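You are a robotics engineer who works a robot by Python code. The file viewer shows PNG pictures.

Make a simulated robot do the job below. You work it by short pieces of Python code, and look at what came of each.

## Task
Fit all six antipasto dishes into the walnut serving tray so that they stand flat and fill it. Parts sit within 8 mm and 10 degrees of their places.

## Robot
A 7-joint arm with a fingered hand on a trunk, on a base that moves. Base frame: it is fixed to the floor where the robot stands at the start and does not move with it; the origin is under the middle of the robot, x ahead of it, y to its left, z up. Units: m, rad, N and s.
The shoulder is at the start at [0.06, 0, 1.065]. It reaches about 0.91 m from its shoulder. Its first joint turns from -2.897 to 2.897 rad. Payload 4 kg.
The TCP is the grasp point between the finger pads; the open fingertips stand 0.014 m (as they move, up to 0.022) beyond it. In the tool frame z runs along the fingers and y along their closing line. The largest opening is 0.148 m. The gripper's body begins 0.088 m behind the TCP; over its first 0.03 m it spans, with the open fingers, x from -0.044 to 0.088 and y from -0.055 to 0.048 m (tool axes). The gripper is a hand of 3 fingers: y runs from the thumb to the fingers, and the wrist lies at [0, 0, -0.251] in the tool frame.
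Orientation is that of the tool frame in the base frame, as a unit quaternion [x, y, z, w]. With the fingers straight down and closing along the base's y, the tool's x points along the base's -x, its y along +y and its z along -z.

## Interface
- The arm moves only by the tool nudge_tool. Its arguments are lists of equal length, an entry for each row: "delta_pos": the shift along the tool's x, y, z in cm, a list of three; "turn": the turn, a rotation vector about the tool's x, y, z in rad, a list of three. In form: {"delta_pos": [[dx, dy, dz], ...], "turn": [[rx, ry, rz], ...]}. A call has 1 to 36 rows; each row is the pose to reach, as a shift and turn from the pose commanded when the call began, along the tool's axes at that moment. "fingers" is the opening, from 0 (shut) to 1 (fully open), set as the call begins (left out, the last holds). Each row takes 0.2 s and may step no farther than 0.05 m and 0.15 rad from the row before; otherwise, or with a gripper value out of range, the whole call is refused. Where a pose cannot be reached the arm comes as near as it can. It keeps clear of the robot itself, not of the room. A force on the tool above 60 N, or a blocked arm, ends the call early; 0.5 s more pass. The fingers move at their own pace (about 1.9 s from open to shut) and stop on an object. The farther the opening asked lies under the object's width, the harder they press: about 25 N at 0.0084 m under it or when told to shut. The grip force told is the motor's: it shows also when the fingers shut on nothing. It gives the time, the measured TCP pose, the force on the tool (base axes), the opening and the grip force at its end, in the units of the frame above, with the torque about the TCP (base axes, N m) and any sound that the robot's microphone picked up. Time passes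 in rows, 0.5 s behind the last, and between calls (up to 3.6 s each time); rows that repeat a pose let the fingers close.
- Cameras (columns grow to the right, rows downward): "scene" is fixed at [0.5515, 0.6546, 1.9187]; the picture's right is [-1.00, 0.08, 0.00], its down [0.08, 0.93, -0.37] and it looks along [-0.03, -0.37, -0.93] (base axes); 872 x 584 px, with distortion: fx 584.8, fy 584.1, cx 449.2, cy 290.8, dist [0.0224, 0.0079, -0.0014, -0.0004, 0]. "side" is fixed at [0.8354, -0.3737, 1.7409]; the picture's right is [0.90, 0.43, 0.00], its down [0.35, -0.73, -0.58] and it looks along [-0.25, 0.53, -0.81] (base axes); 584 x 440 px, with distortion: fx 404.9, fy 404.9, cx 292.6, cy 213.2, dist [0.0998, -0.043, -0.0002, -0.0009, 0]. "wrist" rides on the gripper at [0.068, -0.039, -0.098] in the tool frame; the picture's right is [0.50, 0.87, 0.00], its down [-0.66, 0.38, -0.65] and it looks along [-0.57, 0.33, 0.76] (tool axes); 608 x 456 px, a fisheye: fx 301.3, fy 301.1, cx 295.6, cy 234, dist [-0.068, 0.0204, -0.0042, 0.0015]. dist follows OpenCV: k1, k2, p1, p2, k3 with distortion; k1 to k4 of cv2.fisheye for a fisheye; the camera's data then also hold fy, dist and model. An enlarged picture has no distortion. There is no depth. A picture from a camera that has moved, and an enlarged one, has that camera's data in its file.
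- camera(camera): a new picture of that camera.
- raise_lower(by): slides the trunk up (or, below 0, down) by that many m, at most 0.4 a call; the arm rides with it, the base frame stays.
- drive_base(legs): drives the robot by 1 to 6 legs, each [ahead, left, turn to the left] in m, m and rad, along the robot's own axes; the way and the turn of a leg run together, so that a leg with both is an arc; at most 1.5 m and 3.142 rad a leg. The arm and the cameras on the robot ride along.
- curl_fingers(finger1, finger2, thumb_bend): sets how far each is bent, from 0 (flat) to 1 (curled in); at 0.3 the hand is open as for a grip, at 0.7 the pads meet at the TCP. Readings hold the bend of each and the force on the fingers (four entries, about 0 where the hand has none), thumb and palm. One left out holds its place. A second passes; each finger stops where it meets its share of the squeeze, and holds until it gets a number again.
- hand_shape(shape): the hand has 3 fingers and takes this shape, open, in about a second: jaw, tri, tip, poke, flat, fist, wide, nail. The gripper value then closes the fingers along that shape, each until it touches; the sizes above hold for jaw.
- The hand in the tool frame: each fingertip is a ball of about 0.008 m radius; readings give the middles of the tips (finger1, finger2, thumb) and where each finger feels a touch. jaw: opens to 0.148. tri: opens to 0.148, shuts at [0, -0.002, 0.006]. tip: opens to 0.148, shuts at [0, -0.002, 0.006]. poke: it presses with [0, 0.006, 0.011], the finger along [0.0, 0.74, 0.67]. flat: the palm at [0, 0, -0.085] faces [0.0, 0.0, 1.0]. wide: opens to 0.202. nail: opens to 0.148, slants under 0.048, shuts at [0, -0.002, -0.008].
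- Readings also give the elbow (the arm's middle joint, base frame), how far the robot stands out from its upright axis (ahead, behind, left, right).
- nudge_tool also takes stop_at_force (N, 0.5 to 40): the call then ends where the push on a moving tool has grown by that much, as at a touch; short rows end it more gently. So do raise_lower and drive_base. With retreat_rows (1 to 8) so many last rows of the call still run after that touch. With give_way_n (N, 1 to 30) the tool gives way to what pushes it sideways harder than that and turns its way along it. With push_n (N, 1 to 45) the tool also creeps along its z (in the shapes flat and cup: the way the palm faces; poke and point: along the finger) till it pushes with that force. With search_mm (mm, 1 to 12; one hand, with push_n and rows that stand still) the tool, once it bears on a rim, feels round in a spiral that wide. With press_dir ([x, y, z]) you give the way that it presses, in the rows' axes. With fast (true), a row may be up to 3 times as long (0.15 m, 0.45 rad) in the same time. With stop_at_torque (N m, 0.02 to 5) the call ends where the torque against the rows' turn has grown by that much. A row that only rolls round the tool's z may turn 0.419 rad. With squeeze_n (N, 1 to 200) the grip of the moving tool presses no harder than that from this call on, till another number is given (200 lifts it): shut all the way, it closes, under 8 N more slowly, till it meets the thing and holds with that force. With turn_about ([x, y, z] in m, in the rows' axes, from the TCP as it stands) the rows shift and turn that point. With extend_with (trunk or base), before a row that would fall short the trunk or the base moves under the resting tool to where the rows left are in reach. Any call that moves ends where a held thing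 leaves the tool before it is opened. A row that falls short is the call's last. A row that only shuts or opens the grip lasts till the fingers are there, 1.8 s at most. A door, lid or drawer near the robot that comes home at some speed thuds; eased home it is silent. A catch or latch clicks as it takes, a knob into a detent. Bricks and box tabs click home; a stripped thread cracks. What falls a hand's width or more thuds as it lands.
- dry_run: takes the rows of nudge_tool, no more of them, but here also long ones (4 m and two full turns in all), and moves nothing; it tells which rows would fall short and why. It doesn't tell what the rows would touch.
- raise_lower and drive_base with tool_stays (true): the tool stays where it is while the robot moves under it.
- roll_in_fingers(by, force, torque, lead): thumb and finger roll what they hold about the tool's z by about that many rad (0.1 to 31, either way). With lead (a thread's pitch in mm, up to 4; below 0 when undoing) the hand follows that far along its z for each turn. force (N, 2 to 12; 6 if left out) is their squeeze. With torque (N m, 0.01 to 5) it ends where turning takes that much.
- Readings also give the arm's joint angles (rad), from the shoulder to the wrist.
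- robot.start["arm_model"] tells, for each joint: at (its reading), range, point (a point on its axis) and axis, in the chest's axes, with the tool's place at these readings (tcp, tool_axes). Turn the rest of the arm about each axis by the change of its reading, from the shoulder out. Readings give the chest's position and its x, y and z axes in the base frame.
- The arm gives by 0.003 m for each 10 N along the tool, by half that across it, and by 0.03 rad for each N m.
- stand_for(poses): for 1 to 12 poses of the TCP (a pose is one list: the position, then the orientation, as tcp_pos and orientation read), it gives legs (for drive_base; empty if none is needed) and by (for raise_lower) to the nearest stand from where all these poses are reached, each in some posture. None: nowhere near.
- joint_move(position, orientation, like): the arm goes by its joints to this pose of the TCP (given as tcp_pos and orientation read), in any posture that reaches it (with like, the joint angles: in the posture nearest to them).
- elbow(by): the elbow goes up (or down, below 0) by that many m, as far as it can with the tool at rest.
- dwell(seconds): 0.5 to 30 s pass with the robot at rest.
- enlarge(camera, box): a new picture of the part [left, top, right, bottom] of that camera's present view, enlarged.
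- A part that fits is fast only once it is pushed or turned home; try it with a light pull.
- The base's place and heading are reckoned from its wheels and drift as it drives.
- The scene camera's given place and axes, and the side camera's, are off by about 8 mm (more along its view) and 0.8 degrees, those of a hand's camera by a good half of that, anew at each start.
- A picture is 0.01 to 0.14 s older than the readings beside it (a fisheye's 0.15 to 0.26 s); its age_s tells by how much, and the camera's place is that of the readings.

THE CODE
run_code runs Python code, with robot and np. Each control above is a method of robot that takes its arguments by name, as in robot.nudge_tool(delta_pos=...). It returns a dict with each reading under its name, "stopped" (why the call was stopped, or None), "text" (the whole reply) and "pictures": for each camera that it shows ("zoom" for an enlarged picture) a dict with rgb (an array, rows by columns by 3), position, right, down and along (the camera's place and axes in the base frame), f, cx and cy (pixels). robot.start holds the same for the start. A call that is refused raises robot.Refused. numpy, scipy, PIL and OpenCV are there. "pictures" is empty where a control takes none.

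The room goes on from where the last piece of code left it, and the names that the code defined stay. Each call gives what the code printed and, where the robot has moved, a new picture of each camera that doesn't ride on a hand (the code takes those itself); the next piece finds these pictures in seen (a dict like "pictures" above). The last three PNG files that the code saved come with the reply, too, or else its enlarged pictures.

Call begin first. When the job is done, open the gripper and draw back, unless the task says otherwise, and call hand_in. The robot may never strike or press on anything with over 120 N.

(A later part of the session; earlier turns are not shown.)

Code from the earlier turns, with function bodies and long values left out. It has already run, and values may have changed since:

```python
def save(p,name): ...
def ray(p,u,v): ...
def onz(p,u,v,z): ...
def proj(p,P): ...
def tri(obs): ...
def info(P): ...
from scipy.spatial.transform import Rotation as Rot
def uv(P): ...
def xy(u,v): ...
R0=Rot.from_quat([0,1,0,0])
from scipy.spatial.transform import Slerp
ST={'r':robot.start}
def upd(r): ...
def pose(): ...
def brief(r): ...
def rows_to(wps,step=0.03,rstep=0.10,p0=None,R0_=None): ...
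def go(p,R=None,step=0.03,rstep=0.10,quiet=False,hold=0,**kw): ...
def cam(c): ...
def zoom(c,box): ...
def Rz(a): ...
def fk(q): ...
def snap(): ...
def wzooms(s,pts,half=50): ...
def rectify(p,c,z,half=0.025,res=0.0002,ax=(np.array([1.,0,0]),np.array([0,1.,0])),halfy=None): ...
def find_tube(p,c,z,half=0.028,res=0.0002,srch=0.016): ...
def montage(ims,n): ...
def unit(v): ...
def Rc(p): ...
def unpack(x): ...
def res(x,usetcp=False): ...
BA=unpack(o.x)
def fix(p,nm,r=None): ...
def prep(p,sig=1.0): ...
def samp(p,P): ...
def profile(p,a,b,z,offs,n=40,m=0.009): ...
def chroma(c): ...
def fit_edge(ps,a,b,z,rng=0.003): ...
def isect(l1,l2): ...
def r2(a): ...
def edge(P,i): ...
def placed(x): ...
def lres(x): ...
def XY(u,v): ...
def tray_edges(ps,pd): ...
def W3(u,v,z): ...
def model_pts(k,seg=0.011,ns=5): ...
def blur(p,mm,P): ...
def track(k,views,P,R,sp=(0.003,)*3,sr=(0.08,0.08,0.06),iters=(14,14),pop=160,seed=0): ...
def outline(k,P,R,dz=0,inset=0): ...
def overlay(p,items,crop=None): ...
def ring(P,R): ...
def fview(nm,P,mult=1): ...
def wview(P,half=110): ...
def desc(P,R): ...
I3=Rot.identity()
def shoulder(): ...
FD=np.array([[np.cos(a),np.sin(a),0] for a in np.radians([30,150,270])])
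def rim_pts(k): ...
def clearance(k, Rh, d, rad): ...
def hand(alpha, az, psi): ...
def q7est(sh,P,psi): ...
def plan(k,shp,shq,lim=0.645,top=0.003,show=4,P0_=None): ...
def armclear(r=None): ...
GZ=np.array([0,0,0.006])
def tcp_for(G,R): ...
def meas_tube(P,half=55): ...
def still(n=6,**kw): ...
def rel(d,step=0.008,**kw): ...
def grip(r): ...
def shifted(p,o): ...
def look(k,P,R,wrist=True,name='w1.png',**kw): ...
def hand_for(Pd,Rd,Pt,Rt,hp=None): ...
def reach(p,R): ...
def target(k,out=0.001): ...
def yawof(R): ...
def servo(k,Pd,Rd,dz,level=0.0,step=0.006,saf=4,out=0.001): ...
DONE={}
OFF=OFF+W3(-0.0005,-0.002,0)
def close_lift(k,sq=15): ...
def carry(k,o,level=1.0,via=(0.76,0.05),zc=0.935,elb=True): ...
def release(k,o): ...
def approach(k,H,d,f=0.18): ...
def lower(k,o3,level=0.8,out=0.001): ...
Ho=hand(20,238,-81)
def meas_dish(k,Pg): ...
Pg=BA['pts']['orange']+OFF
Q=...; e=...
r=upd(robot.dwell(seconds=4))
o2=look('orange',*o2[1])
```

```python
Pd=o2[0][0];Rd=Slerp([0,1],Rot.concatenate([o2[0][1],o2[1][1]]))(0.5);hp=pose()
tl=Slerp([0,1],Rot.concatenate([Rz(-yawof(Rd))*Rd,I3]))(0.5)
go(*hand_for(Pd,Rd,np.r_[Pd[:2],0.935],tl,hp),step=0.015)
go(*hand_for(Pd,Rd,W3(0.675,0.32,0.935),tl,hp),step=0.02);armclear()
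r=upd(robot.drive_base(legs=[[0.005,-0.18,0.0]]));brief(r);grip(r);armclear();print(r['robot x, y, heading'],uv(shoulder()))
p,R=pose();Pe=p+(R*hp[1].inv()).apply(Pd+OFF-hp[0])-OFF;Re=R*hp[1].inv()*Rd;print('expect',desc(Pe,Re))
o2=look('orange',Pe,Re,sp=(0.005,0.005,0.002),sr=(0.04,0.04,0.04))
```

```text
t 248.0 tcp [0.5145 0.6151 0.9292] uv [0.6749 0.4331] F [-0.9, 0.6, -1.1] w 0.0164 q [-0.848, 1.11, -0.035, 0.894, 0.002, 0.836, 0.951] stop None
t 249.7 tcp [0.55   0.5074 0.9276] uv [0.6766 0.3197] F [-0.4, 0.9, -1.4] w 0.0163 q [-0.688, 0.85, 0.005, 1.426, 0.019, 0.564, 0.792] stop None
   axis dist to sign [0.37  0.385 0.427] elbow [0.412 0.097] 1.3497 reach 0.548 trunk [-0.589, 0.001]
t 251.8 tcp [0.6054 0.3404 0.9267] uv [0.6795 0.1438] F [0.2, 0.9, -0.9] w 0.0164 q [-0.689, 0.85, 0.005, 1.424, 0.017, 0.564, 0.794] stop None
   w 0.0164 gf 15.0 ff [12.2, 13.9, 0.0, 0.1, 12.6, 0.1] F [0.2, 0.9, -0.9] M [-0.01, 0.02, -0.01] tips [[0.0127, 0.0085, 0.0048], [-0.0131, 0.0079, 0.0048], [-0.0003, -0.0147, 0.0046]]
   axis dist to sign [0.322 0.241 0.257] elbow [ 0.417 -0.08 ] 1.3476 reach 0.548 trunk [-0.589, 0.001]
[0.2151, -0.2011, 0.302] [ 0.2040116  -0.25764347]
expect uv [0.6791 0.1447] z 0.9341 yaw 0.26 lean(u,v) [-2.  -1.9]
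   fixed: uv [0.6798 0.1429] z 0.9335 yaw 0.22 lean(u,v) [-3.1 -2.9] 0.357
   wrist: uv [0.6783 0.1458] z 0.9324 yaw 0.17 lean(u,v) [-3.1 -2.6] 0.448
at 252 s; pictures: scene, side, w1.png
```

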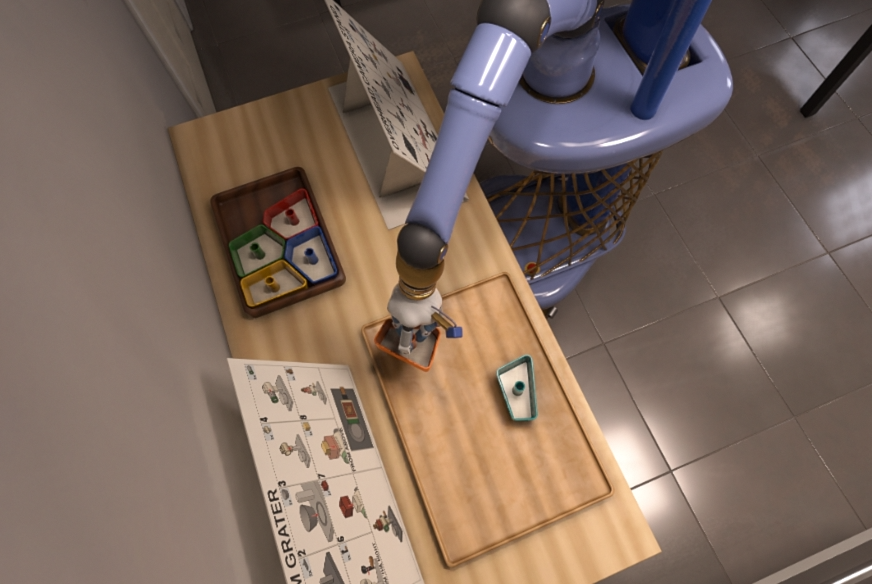

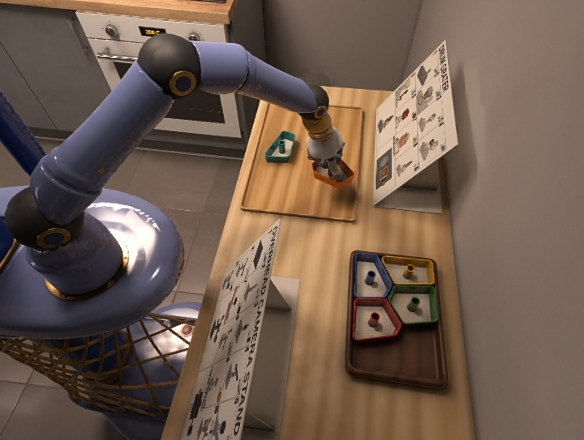

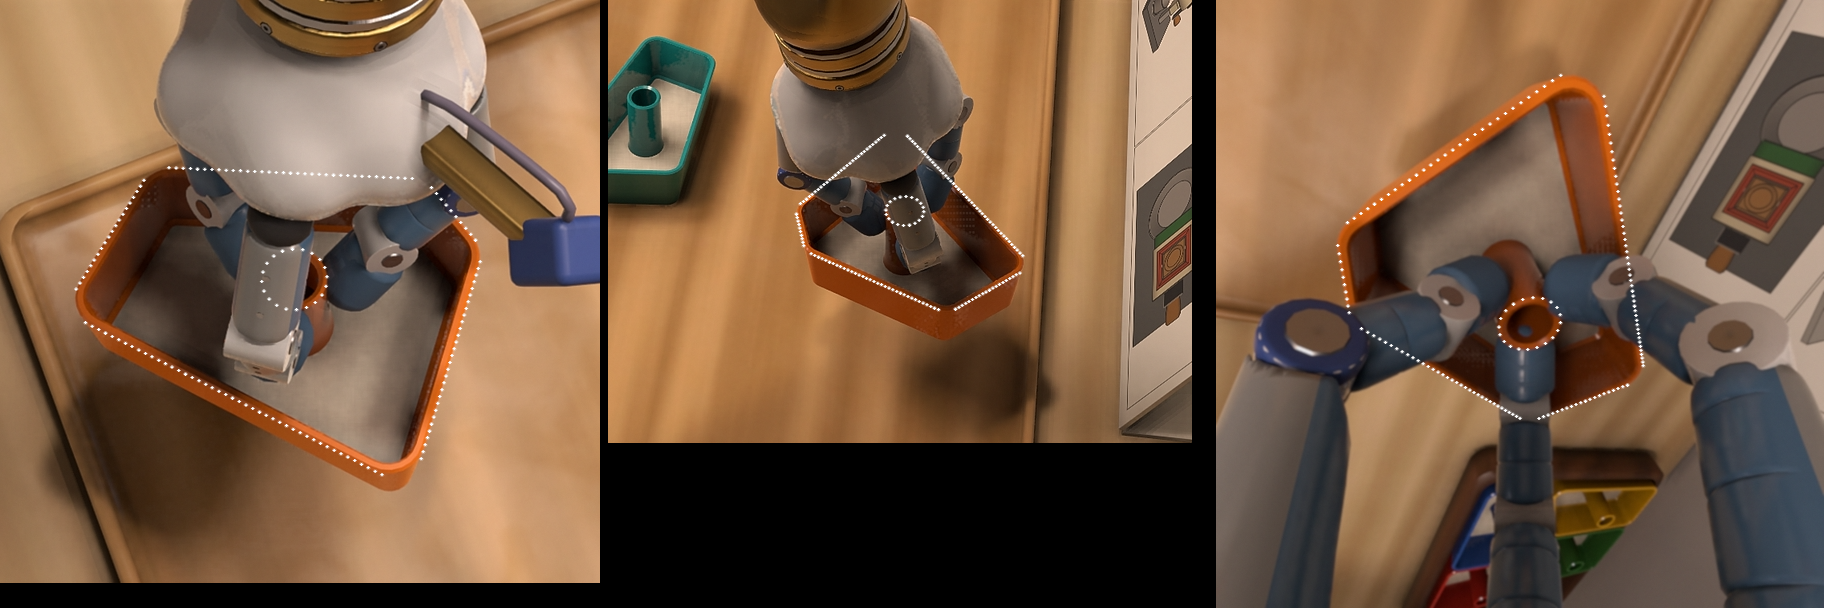

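```python
OFF=OFF+W3(-0.0008,0.0018,0)
o3=carry('orange',o2,0.45,via=(0.80,0.0))
```

```text
final reach 0.651
t 253.1 tcp [0.6059 0.3395 0.9291] uv [0.6797 0.1428] F [-0.5, 0.6, -0.7] w 0.0164 q [-0.695, 0.864, -0.002, 1.382, 0.017, 0.625, 0.801] stop None
t 255.6 tcp [0.7628 0.2415 0.9277] uv [0.8001 0.0023] F [0.5, 0.3, -0.5] w 0.0161 q [-0.48, 0.953, -0.112, 1.213, 0.091, 0.71, 0.892] stop None
   axis dist to sign [0.276 0.185 0.213] elbow [ 0.468 -0.123] 1.3202 reach 0.584 trunk [-0.589, 0.001]
   axis dist to sign [0.276 0.184 0.213] elbow [ 0.467 -0.124] 1.3195 reach 0.584 trunk [-0.589, 0.001]
t 260.1 tcp [0.9597 0.0021 0.9264] uv [ 0.9164 -0.285 ] F [1.2, 0.3, -0.9] w 0.0161 q [0.016, 1.218, -0.117, 0.679, 0.168, 0.986, 0.693] stop None
   axis dist to sign [0.173 0.149 0.277] elbow [ 0.533 -0.264] 1.2341 reach 0.647 trunk [-0.589, 0.001]
t 261.2 tcp [0.9606 0.0055 0.8937] uv [ 0.9183 -0.282 ] F [-0.2, 0.3, 0.2] w 0.0161 q [0.009, 1.29, -0.12, 0.63, 0.162, 0.963, 0.705] stop None
   axis dist to sign [0.152 0.126 0.272] elbow [ 0.538 -0.265] 1.2126 reach 0.649 trunk [-0.589, 0.001]
   w 0.0161 gf 15.3 ff [11.5, 13.6, 0.1, 0.1, 12.5, 0.0] F [-0.2, 0.3, 0.2] M [0.0, 0.01, 0.01] tips [[0.0127, 0.0085, 0.0048], [-0.0125, 0.0071, 0.0052], [0.0002, -0.0143, 0.0051]]
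   fixed: uv [ 0.9189 -0.2829] z 0.9004 yaw -40.27 lean(u,v) [-2.3  0.7] 0.329
   wrist: uv [ 0.9179 -0.2817] z 0.8999 yaw -40.02 lean(u,v) [-2.6  0.4] 0.412
   goal : uv [ 0.9176 -0.2846] z 0.8566 yaw -39.34 lean(u,v) [0. 0.]
at 262 s; pictures: scene, side, w1.png
```

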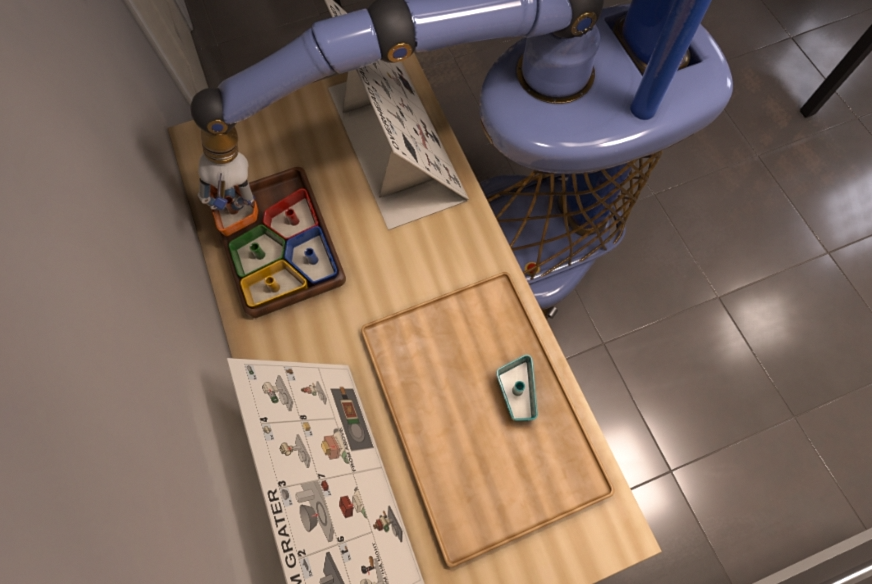

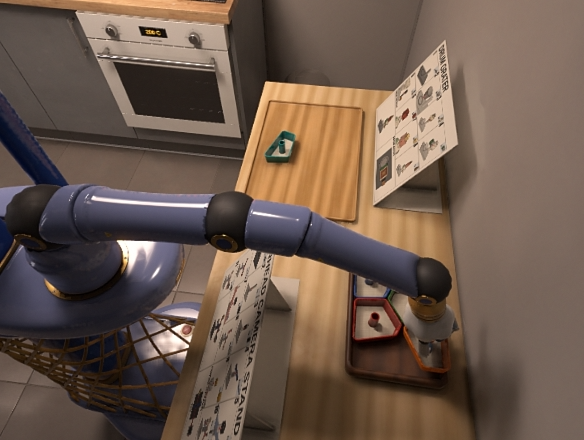

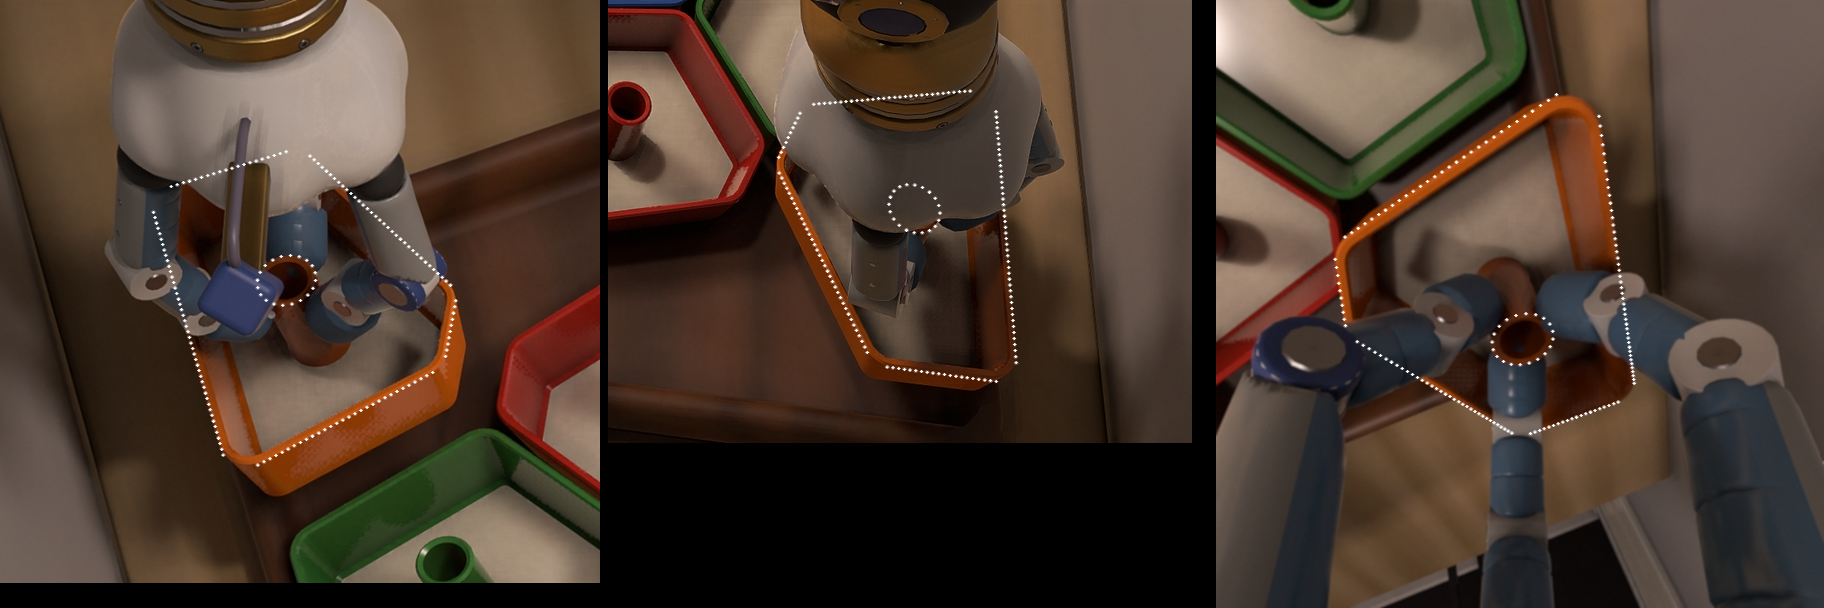

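```python
r,Pe,Re=servo('orange',*o3[0],0.035,level=0.2,out=0.0003)
r=rel([0,0,-0.023],step=0.005,stop_at_force=3);grip(r);armclear()
o4=look('orange',Pe-[0,0,0.023],Re,sr=(0.03,)*3)
```

```text
reach 0.65
t 262.6 tcp [0.9595 0.0049 0.8851] uv [ 0.9171 -0.2823] F [-0.6, 0.0, -1.5] w 0.0161 q [0.016, 1.307, -0.113, 0.625, 0.164, 0.96, 0.682] stop None
   axis dist to sign [0.143 0.119 0.27 ] elbow [ 0.541 -0.263] 1.2047 reach 0.65 trunk [-0.589, 0.001]
t 264.1 tcp [0.9601 0.0027 0.8615] uv [ 0.917  -0.2845] F [0.0, -0.3, -0.3] w 0.0162 q [0.016, 1.351, -0.112, 0.606, 0.164, 0.934, 0.682] stop None
   w 0.0162 gf 15.2 ff [11.7, 13.9, 0.1, 0.0, 12.5, 0.1] F [0.0, -0.3, -0.3] M [0.02, 0.02, 0.03] tips [[0.0127, 0.0085, 0.0048], [-0.0137, 0.0084, 0.0049], [0.0002, -0.0143, 0.0051]]
   axis dist to sign [0.131 0.104 0.266] elbow [ 0.54  -0.265] 1.192 reach 0.652 trunk [-0.589, 0.001]
   fixed: uv [ 0.9173 -0.2835] z 0.8686 yaw -39.27 lean(u,v) [-1.9  0.1] 0.326
   wrist: uv [ 0.9166 -0.2837] z 0.8676 yaw -39.17 lean(u,v) [-2.1  0.2] 0.428
at 265 s; pictures: scene, side, w1.png
```

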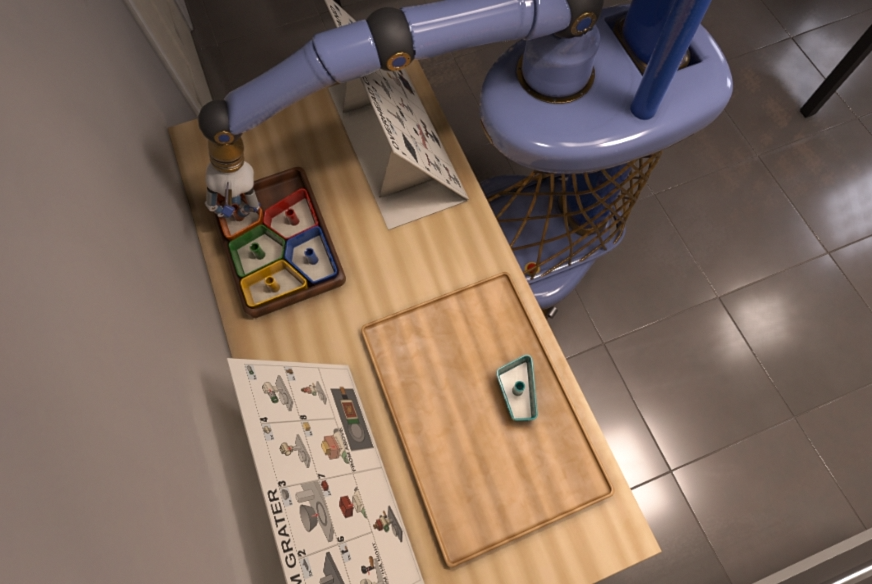

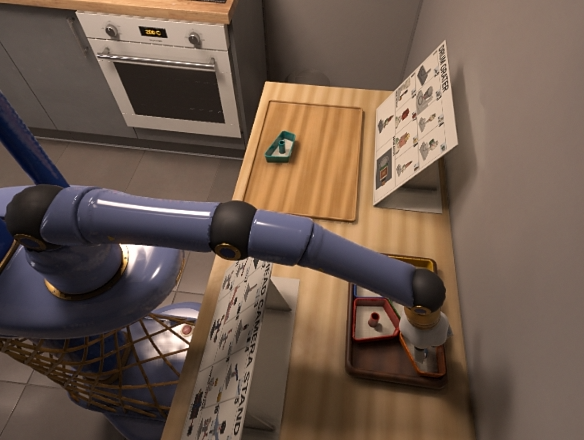

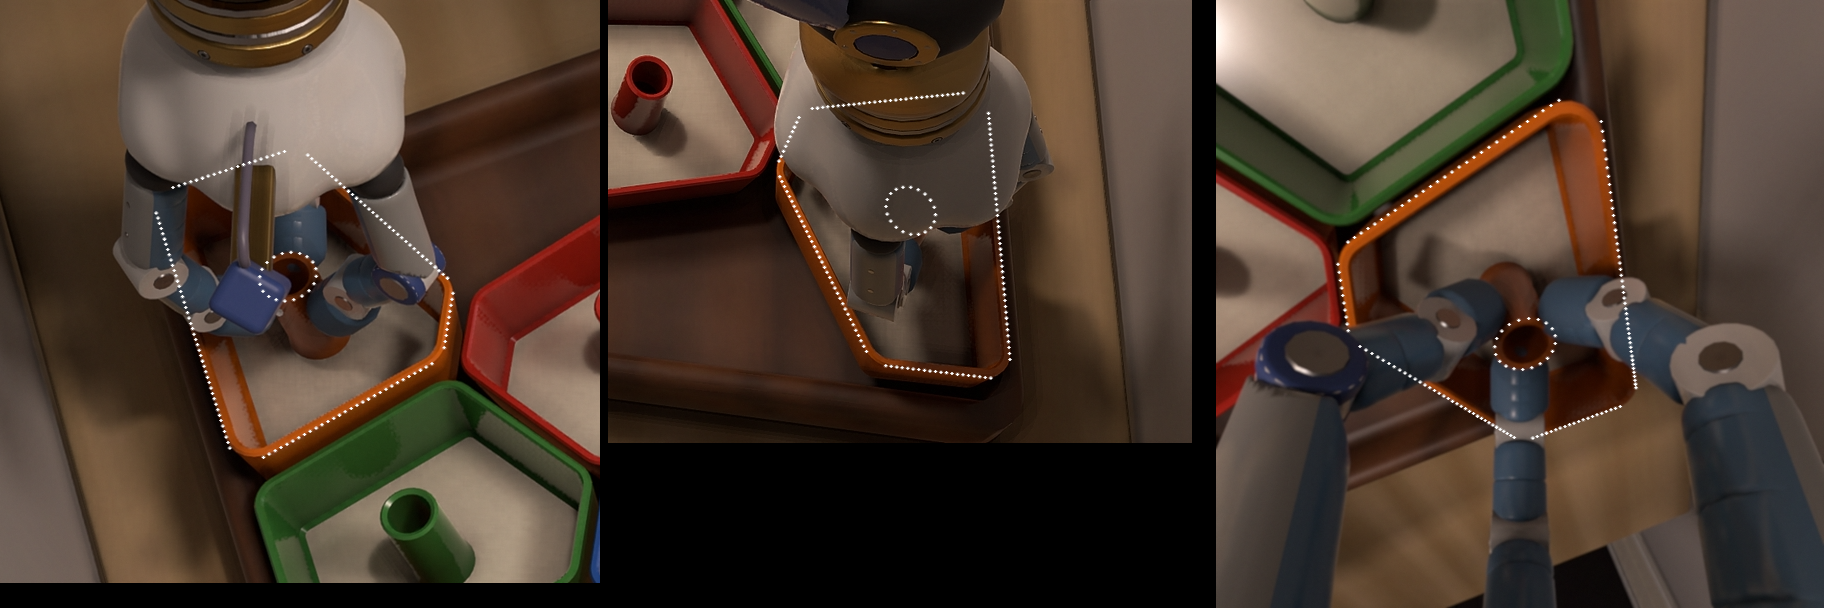

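```python
r=rel(W3(0,-0.0007,-0.016),step=0.002,stop_at_force=3);grip(r);armclear()
o5=look('orange',np.r_[o4[0][0][:2],0.857],o4[0][1],sp=(0.002,0.002,0.004),sr=(0.03,)*3)
```

```text
t 267.0 tcp [0.9583 0.0032 0.8506] uv [ 0.9154 -0.2835] F [-0.2, 1.4, 0.0] w 0.0168 q [0.017, 1.374, -0.112, 0.595, 0.166, 0.923, 0.682] stop stopped in row 9: the force on the tool changed by as much as was asked; the commanded pose now lies on the row's line, as far along as the tool got
   w 0.0168 gf 14.9 ff [12.2, 14.3, 0.0, 0.0, 13.0, 0.1] F [-0.2, 1.4, 0.0] M [-0.01, 0.08, -0.01] tips [[0.0127, 0.0085, 0.0048], [-0.0137, 0.0084, 0.0049], [0.0002, -0.0143, 0.0051]]
   axis dist to sign [0.122 0.094 0.263] elbow [ 0.54  -0.268] 1.1816 reach 0.651 trunk [-0.589, 0.001]
   fixed: uv [ 0.917  -0.2841] z 0.8568 yaw -38.52 lean(u,v) [-1.2 -0.5] 0.335
   wrist: uv [ 0.9156 -0.2835] z 0.8573 yaw -38.55 lean(u,v) [-0.4 -0. ] 0.435
at 268 s; pictures: scene, side, w1.png
```

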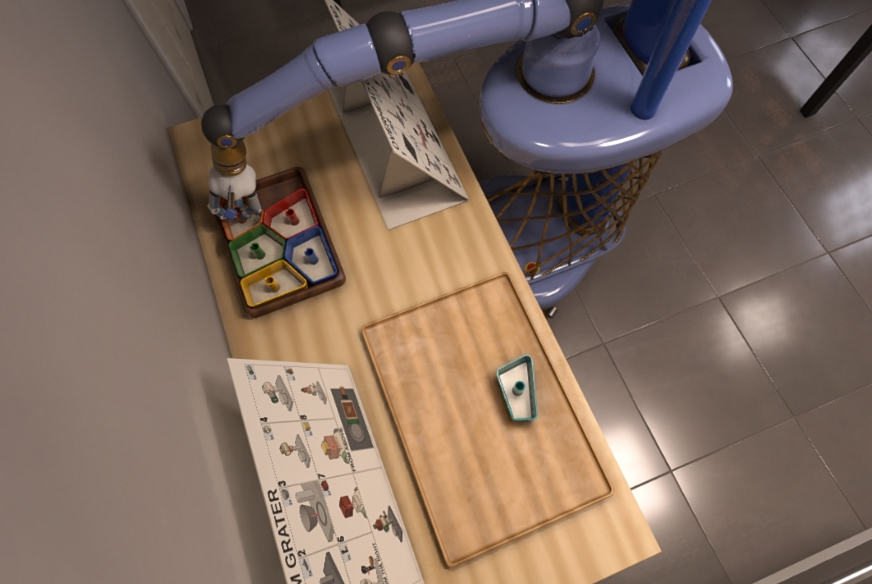

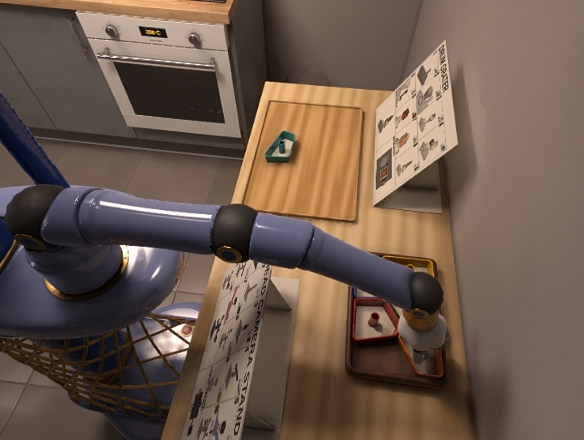

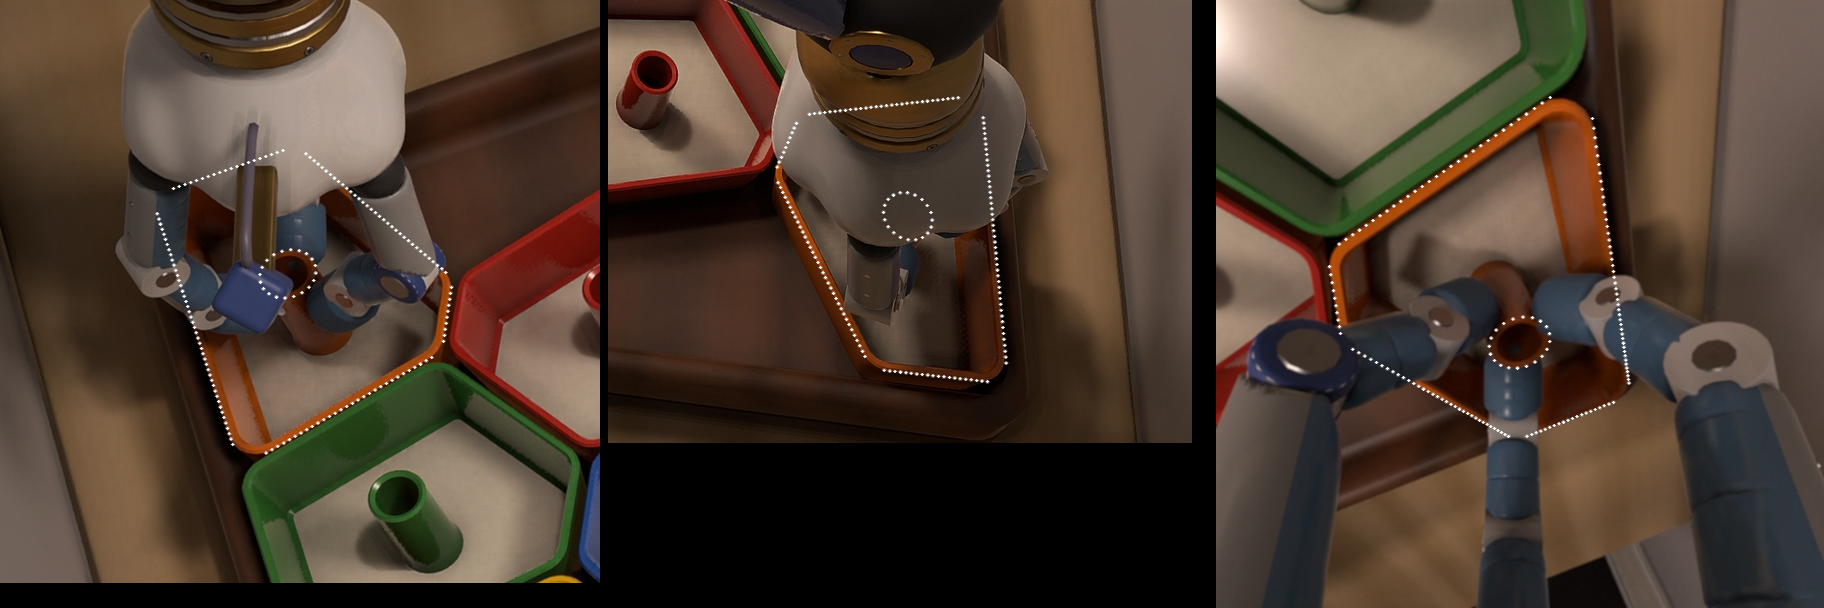

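```python
if release('orange',o5):
    go(W3(0.60,0.18,0.96),Rz(-120)*R0);armclear()
    DONE['orange']=look('orange',*o5[0],wrist=False,sr=(0.03,)*3)[0]
sh=shoulder();o=plan('teal',sh,sh,lim=0.645,show=5)
for psi in (-135,-130,-125,-120,-115,-70,-65,-60): print(psi,[round(clearance('teal',hand(0,0,psi),d,rr)*1000,1) for d,rr in ((0.006,0.0215),(0.006,0.0205),(0.006,0.0165),(0.007,0.0165))])
```

```text
w 0.0257 gf 0.1 ff [0.1, 0.1, 0.0, 0.0, 0.0, 0.0] F [-0.1, 0.2, 0.2] M [-0.01, -0.04, 0.0] tips [[0.0189, 0.0107, 0.0061], [-0.0178, 0.0112, 0.0063], [-0.0001, -0.0205, 0.0052]]
t 271.4 tcp [0.9594 0.0029 0.8795] uv [ 0.9164 -0.2841] F [0.2, -0.3, -0.2] w 0.0257 q [0.016, 1.314, -0.112, 0.627, 0.162, 0.949, 0.681] stop None
t 272.4 tcp [0.96   0.0025 0.9202] uv [ 0.9168 -0.2847] F [0.7, 1.1, -0.2] w 0.0257 q [0.014, 1.244, -0.115, 0.644, 0.159, 1.002, 0.684] stop None
t 275.9 tcp [0.7105 0.2736 0.9596] uv [0.7598 0.0486] F [0.2, -0.3, -0.4] w 0.0256 q [-0.688, 0.892, -0.244, 1.243, 0.094, 0.794, 1.286] stop None
   axis dist to sign [0.312 0.232 0.235] elbow [ 0.427 -0.082] 1.3398 reach 0.579 trunk [-0.589, 0.001]
t 277.7 tcp [0.5189 0.3533 0.9631] uv [0.6008 0.182 ] F [0.6, 0.2, -0.5] w 0.0256 q [-0.93, 0.92, -0.185, 1.136, 0.164, 1.101, 1.571] stop None
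   axis dist to sign [0.334 0.315 0.328] elbow [ 0.385 -0.03 ] 1.3304 reach 0.596 trunk [-0.589, 0.001]
   fixed: uv [ 0.9172 -0.2838] z 0.8565 yaw -38.41 lean(u,v) [-0.4 -0.3] 0.583
teal dyaw 110.6
   clr,alpha,az,psi,d,reach1,reach2,q7a,q7b [1.8, 0.0, 0.0, -125.0, 0.006, 0.631, 0.629, 112.0, -63.0]
   clr,alpha,az,psi,d,reach1,reach2,q7a,q7b [1.6, 0.0, 0.0, -65.0, 0.006, 0.631, 0.629, 52.0, -123.0]
   clr,alpha,az,psi,d,reach1,reach2,q7a,q7b [1.5, 0.0, 0.0, -130.0, 0.006, 0.631, 0.629, 117.0, -58.0]
   clr,alpha,az,psi,d,reach1,reach2,q7a,q7b [1.5, 0.0, 0.0, -120.0, 0.006, 0.631, 0.629, 107.0, -68.0]
   clr,alpha,az,psi,d,reach1,reach2,q7a,q7b [1.4, 0.0, 0.0, -135.0, 0.006, 0.631, 0.629, 122.0, -53.0]
-135 [np.float64(1.4), np.float64(2.1), np.float64(4.7), np.float64(4.0)]
-130 [np.float64(1.5), np.float64(2.2), np.float64(4.9), np.float64(4.1)]
-125 [np.float64(1.8), np.float64(2.5), np.float64(5.1), np.float64(4.4)]
-120 [np.float64(1.5), np.float64(2.1), np.float64(4.7), np.float64(4.0)]
-115 [np.float64(1.0), np.float64(1.7), np.float64(4.2), np.float64(3.5)]
-70 [np.float64(1.0), np.float64(1.6), np.float64(4.3), np.float64(3.5)]
-65 [np.float64(1.6), np.float64(2.2), np.float64(4.7), np.float64(4.0)]
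-60 [np.float64(2.3), np.float64(2.9), np.float64(5.4), np.float64(4.7)]
at 278 s; pictures: scene, side, w1.png
```

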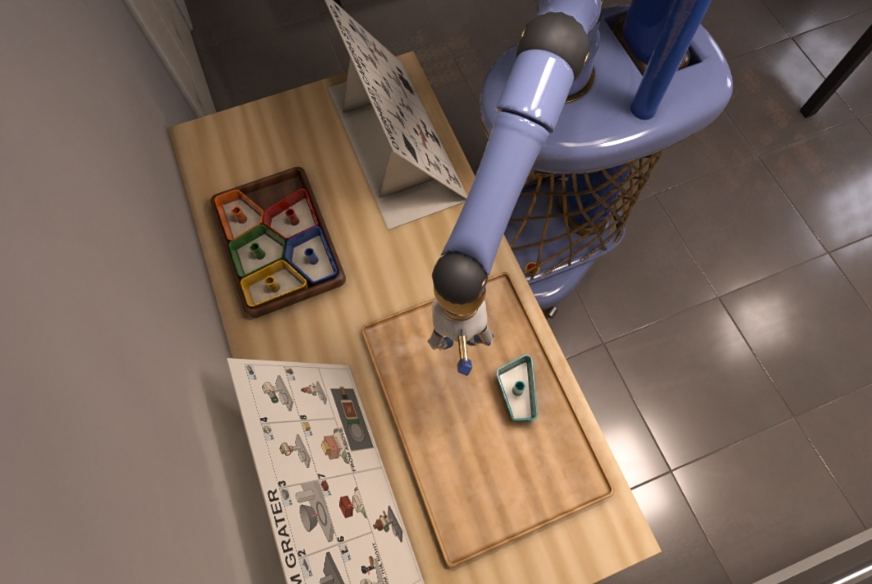

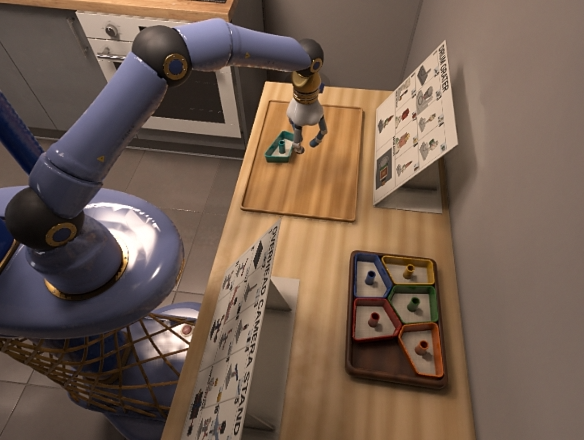

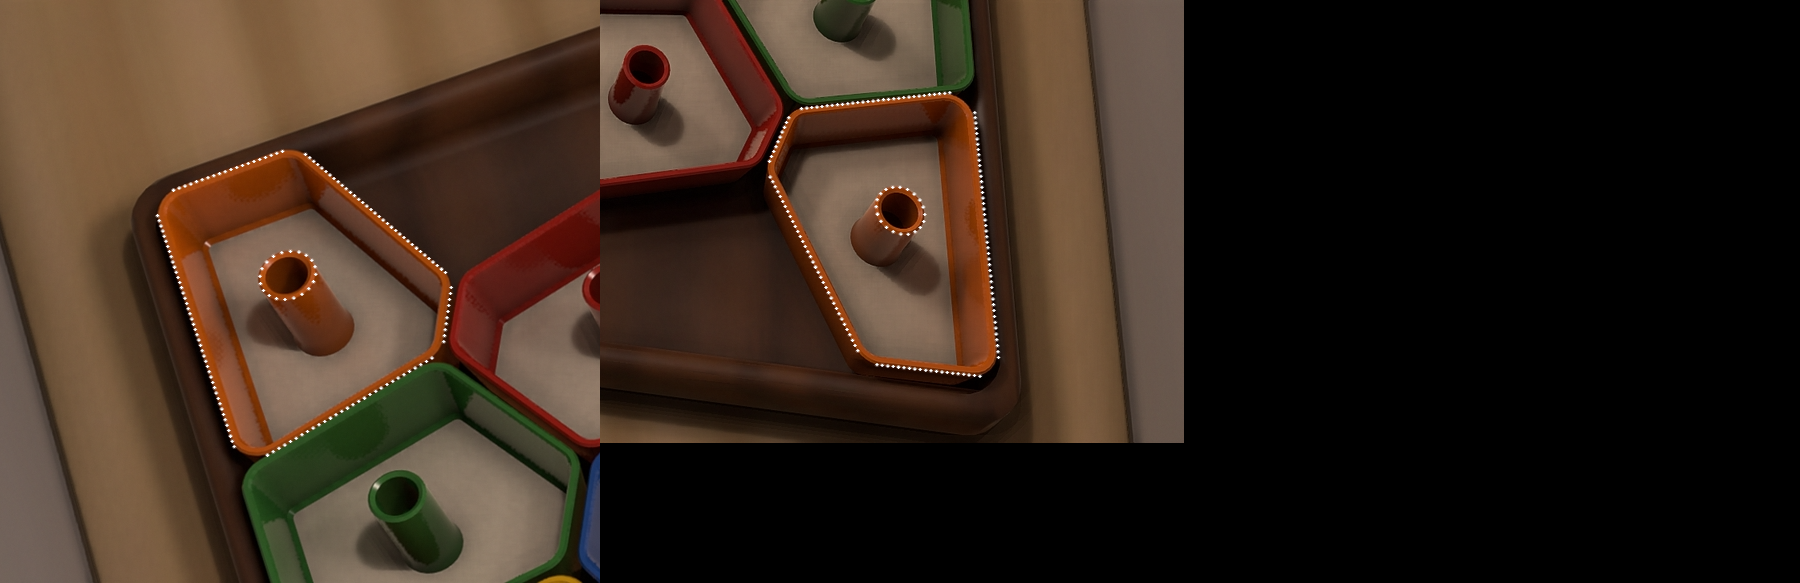

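```python
Ht=hand(0,0,-125);Pg=BA['pts']['teal']+OFF
go(tcp_for(Pg+[0,0,0.09],Ht),Ht);armclear()
go(tcp_for(Pg+[0,0,0.03],Ht),Ht,step=0.015)
Q,s_,v=meas_tube(Pg)
Q,e=meas_dish('teal',Pg)
go(tcp_for(Q+[0,0,0.013],Ht),Ht,step=0.008)
Q,e=meas_dish('teal',Pg)
if np.linalg.norm(e[:2])<0.003:
    r=go(tcp_for(Q-[0,0,0.0055],Ht),Ht,step=0.004,stop_at_force=3);print(r['finger forces'])
    Q,e=meas_dish('teal',Pg)
save(fview('side',BA['pts']['teal']),'w1.png')
```

```text
t 279.6 tcp [0.411  0.425  0.9488] uv [0.5193 0.2826] F [0.2, -0.5, 0.1] w 0.0256 q [-1.126, 1.065, -0.197, 0.899, 0.18, 1.189, 1.881] stop None
   axis dist to sign [0.347 0.364 0.428] elbow [0.344 0.022] 1.2896 reach 0.627 trunk [-0.589, 0.001]
t 281.0 tcp [0.4117 0.4283 0.8915] uv [0.5209 0.2856] F [0.8, 0.7, -0.1] w 0.0256 q [-1.114, 1.168, -0.182, 0.873, 0.19, 1.114, 1.868] stop None
   tube by wrist - guess mm [-0.3  0.8  0. ] r 0.0074 score 0.6
   dish-guess [-0.7  0.9 -0.1] 0.47 grasp centre - tube [ 0.6 -0.2 29.9]
t 282.8 tcp [0.4112 0.4305 0.8735] uv [0.5211 0.2878] F [1.4, -0.8, 0.9] w 0.0256 q [-1.119, 1.201, -0.185, 0.862, 0.19, 1.093, 1.883] stop None
   dish-guess [-0.6  2.7 -1.6] 0.45 grasp centre - tube [ 0.2 -0.2 14.1]
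t 284.8 tcp [0.41   0.4311 0.8549] uv [0.5202 0.2888] F [-1.0, -0.2, 0.4] w 0.0256 q [-1.117, 1.241, -0.182, 0.841, 0.192, 1.072, 1.878] stop None
[0.0, 0.1, 0.1, 0.0, 0.0, 0.0]
   dish-guess [-1.1  1.3 -0.6] 0.48 grasp centre - tube [-0.4  2.  -5.5]
at 285 s; pictures: scene, side, w2.png, w1.png
```

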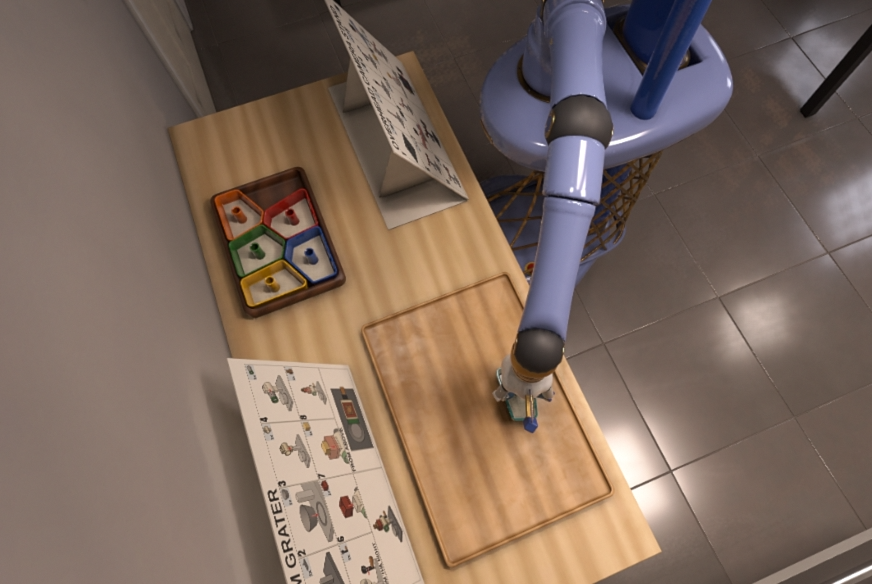

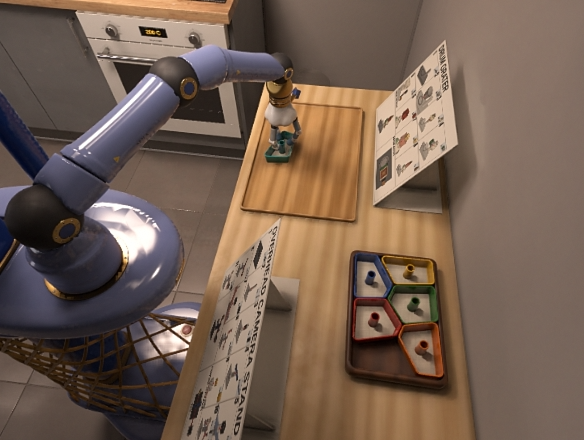

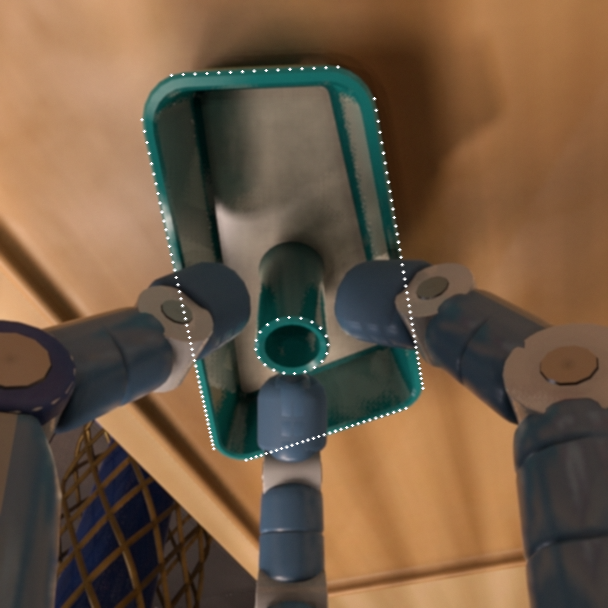

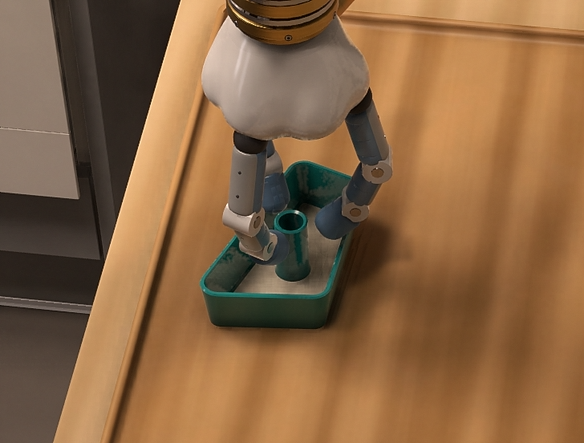

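```python
r=rel([0.0003,-0.0017,-0.0005],stop_at_force=3);print(r['finger forces'])
o2=close_lift('teal')
if ST['r']['grip_width']>0.012 and abs(o2[0][0][2]-0.876)<0.004:
    o3=carry('teal',o2,1.0,via=(0.76,0.0))
```

```text
t 285.9 tcp [0.4092 0.4283 0.8549] uv [0.5186 0.2863] F [-0.2, -0.4, 0.4] w 0.0256 q [-1.117, 1.232, -0.18, 0.862, 0.192, 1.059, 1.874] stop None
[0.1, 0.1, 0.0, 0.0, 0.0, 0.0]
   w 0.0155 gf 15.3 ff [14.2, 12.2, 0.0, 0.1, 14.0, 0.0] F [0.0, -0.6, 1.3] M [0.0, -0.03, -0.03] tips [[0.0136, 0.0078, 0.0057], [-0.0129, 0.007, 0.0049], [-0.0002, -0.0144, 0.0046]]
t 289.4 tcp [0.4106 0.4277 0.8753] uv [0.5197 0.2853] F [-0.1, 0.5, 0.1] w 0.0155 q [-1.119, 1.192, -0.183, 0.876, 0.188, 1.086, 1.873] stop None
   w 0.0155 gf 15.0 ff [14.2, 12.2, 0.0, 0.0, 14.1, 0.1] F [-0.1, 0.5, 0.1] M [0.01, 0.0, -0.04] tips [[0.0136, 0.0078, 0.0057], [-0.0129, 0.007, 0.0049], [-0.0002, -0.0144, 0.0046]]
   fixed: uv [0.5208 0.2845] z 0.8766 yaw 1.84 lean(u,v) [0.4 1. ] 0.314
   wrist: uv [0.5198 0.2854] z 0.8766 yaw 2.49 lean(u,v) [0.7 0.6] 0.436
final reach 0.634
t 291.2 tcp [0.4108 0.4286 0.9335] uv [0.5202 0.2861] F [0.3, -1.6, -1.1] w 0.0155 q [-1.127, 1.079, -0.195, 0.918, 0.188, 1.138, 1.904] stop None
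t 295.5 tcp [0.7227 0.2237 0.9345] uv [ 0.7565 -0.0027] F [0.3, -0.2, -0.8] w 0.0155 q [-0.391, 1.005, 0.059, 1.052, -0.033, 1.079, 0.23] stop None
   axis dist to sign [0.256 0.192 0.219] elbow [ 0.484 -0.139] 1.3044 reach 0.608 trunk [-0.589, 0.001]
   axis dist to sign [0.256 0.19  0.217] elbow [ 0.483 -0.14 ] 1.3035 reach 0.606 trunk [-0.589, 0.001]
t 299.8 tcp [ 0.8853 -0.0552  0.9317] uv [ 0.8283 -0.3174] F [0.6, 0.7, -0.4] w 0.016 q [0.178, 1.126, 0.201, 0.829, -0.188, 1.22, -1.0] stop None
   axis dist to sign [0.207 0.171 0.242] elbow [ 0.519 -0.306] 1.2651 reach 0.632 trunk [-0.589, 0.001]
t 300.7 tcp [ 0.885  -0.0538  0.9021] uv [ 0.8284 -0.316 ] F [0.7, 0.3, -1.4] w 0.016 q [0.176, 1.168, 0.197, 0.843, -0.194, 1.166, -1.004] stop None
   axis dist to sign [0.193 0.154 0.243] elbow [ 0.525 -0.307] 1.2525 reach 0.633 trunk [-0.589, 0.001]
   w 0.016 gf 14.8 ff [14.9, 12.0, 0.1, 0.1, 14.1, 0.1] F [0.7, 0.3, -1.4] M [-0.01, 0.03, -0.01] tips [[0.0128, 0.0082, 0.005], [-0.0129, 0.007, 0.0049], [0.0005, -0.0142, 0.0048]]
   fixed: uv [ 0.8267 -0.3153] z 0.9039 yaw 112.40 lean(u,v) [ 0.9 -1.5] 0.382
   wrist: uv [ 0.8278 -0.3145] z 0.9035 yaw 112.94 lean(u,v) [-0.2 -1.9] 0.436
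   goal : uv [ 0.829  -0.3139] z 0.8566 yaw 110.62 lean(u,v) [0. 0.]
at 301 s; pictures: scene, side, w1.png
```

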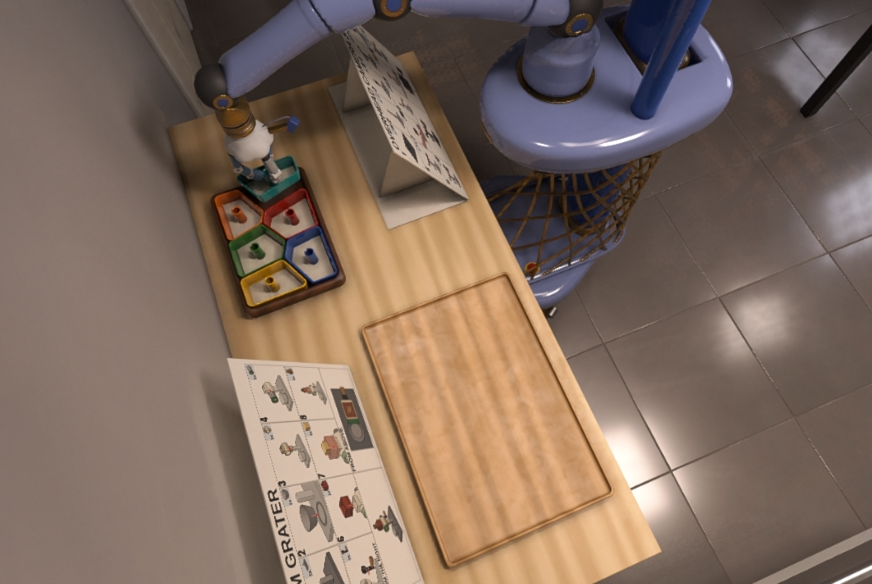

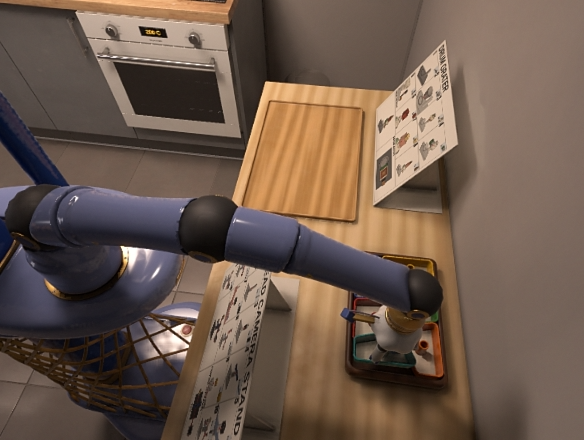

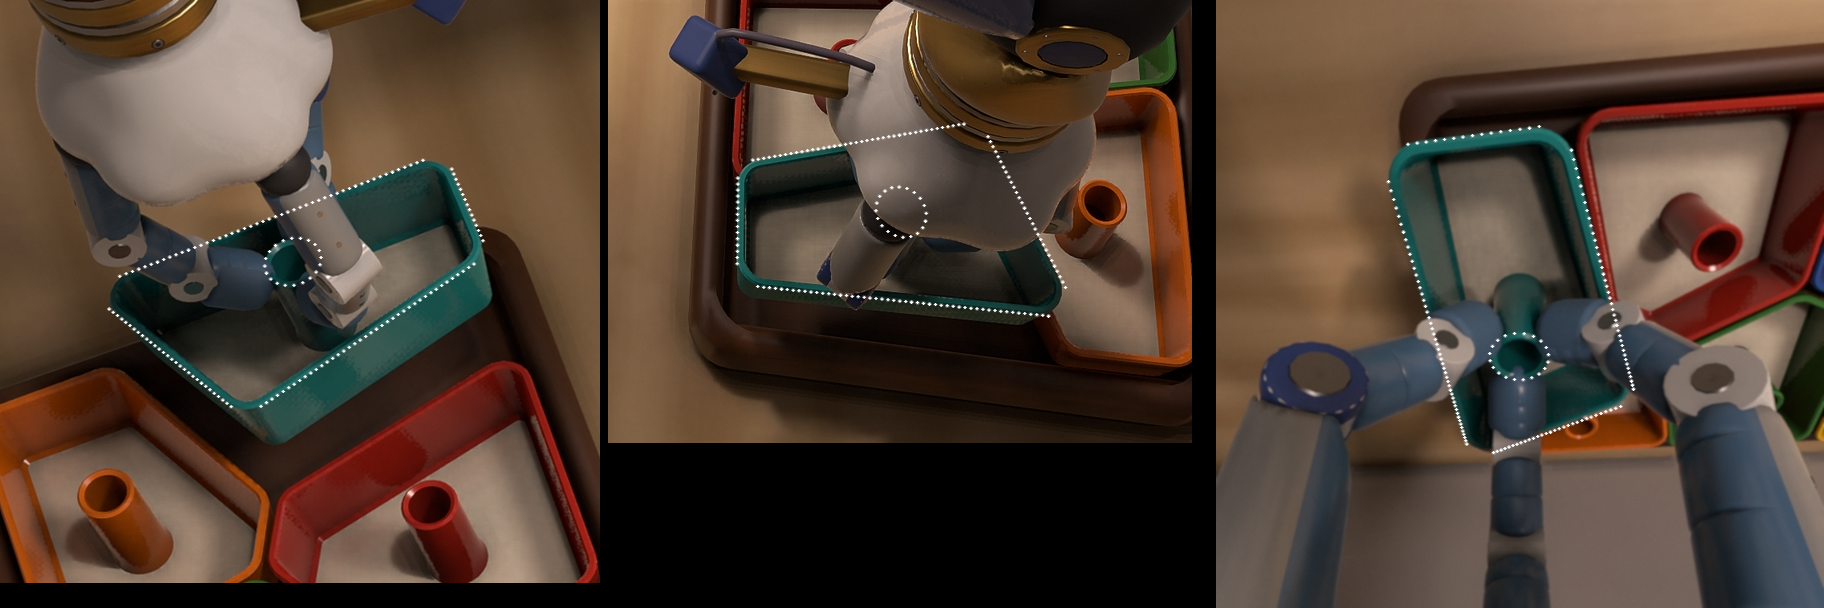

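```python
o5=lower('teal',o3,level=0.7,out=0.0007)
```

```text
reach 0.632
t 302.2 tcp [ 0.8876 -0.0513  0.888 ] uv [ 0.8316 -0.3144] F [-1.2, -1.4, -1.1] w 0.016 q [0.162, 1.187, 0.183, 0.845, -0.197, 1.133, -0.96] stop None
   axis dist to sign [0.186 0.146 0.244] elbow [ 0.528 -0.302] 1.2461 reach 0.632 trunk [-0.589, 0.001]
t 303.6 tcp [ 0.8874 -0.051   0.8663] uv [ 0.8315 -0.314 ] F [0.1, -1.0, -1.1] w 0.016 q [0.159, 1.225, 0.18, 0.838, -0.199, 1.101, -0.96] stop None
   w 0.016 gf 15.4 ff [14.9, 12.0, 0.0, 0.0, 13.9, 0.0] F [0.1, -1.0, -1.1] M [-0.01, 0.03, 0.02] tips [[0.0128, 0.0082, 0.005], [-0.0129, 0.007, 0.0049], [0.0005, -0.0142, 0.0048]]
   axis dist to sign [0.176 0.132 0.244] elbow [ 0.527 -0.302] 1.2352 reach 0.633 trunk [-0.589, 0.001]
   fixed: uv [ 0.8299 -0.3128] z 0.8689 yaw 110.90 lean(u,v) [-0.  -0.7] 0.406
   wrist: uv [ 0.8309 -0.3124] z 0.8680 yaw 110.85 lean(u,v) [-0.6 -0.6] 0.42
   reach 0.632
t 304.7 tcp [ 0.8861 -0.0528  0.8625] uv [ 0.8298 -0.3154] F [0.2, 0.2, -1.4] w 0.016 q [0.161, 1.227, 0.178, 0.843, -0.197, 1.091, -0.951] stop None
   axis dist to sign [0.172 0.129 0.242] elbow [ 0.53  -0.305] 1.2313 reach 0.631 trunk [-0.589, 0.001]
t 306.6 tcp [ 0.8872 -0.0528  0.8538] uv [ 0.8308 -0.3157] F [0.5, 0.5, 0.4] w 0.0156 q [0.161, 1.244, 0.176, 0.836, -0.199, 1.082, -0.953] stop stopped in row 7: the force on the tool changed by as much as was asked; the commanded pose now lies on the row's line, as far along as the tool got
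   w 0.0156 gf 14.9 ff [14.5, 12.5, 0.0, 0.0, 14.8, 0.1] F [0.5, 0.5, 0.4] M [0.01, 0.0, 0.04] tips [[0.0128, 0.0082, 0.005], [-0.0129, 0.007, 0.0049], [-0.0002, -0.0149, 0.0057]]
   axis dist to sign [0.168 0.124 0.243] elbow [ 0.53  -0.303] 1.2275 reach 0.633 trunk [-0.589, 0.001]
   fixed: uv [ 0.8288 -0.3142] z 0.8570 yaw 109.96 lean(u,v) [-0.  -0.8] 0.409
   wrist: uv [ 0.83   -0.3141] z 0.8555 yaw 110.13 lean(u,v) [-0.8 -0.3] 0.422
   goal : uv [ 0.8293 -0.3136] z 0.8566 yaw 110.62 lean(u,v) [0. 0.]
at 307 s; pictures: scene, side, w2.png, w1.png
```

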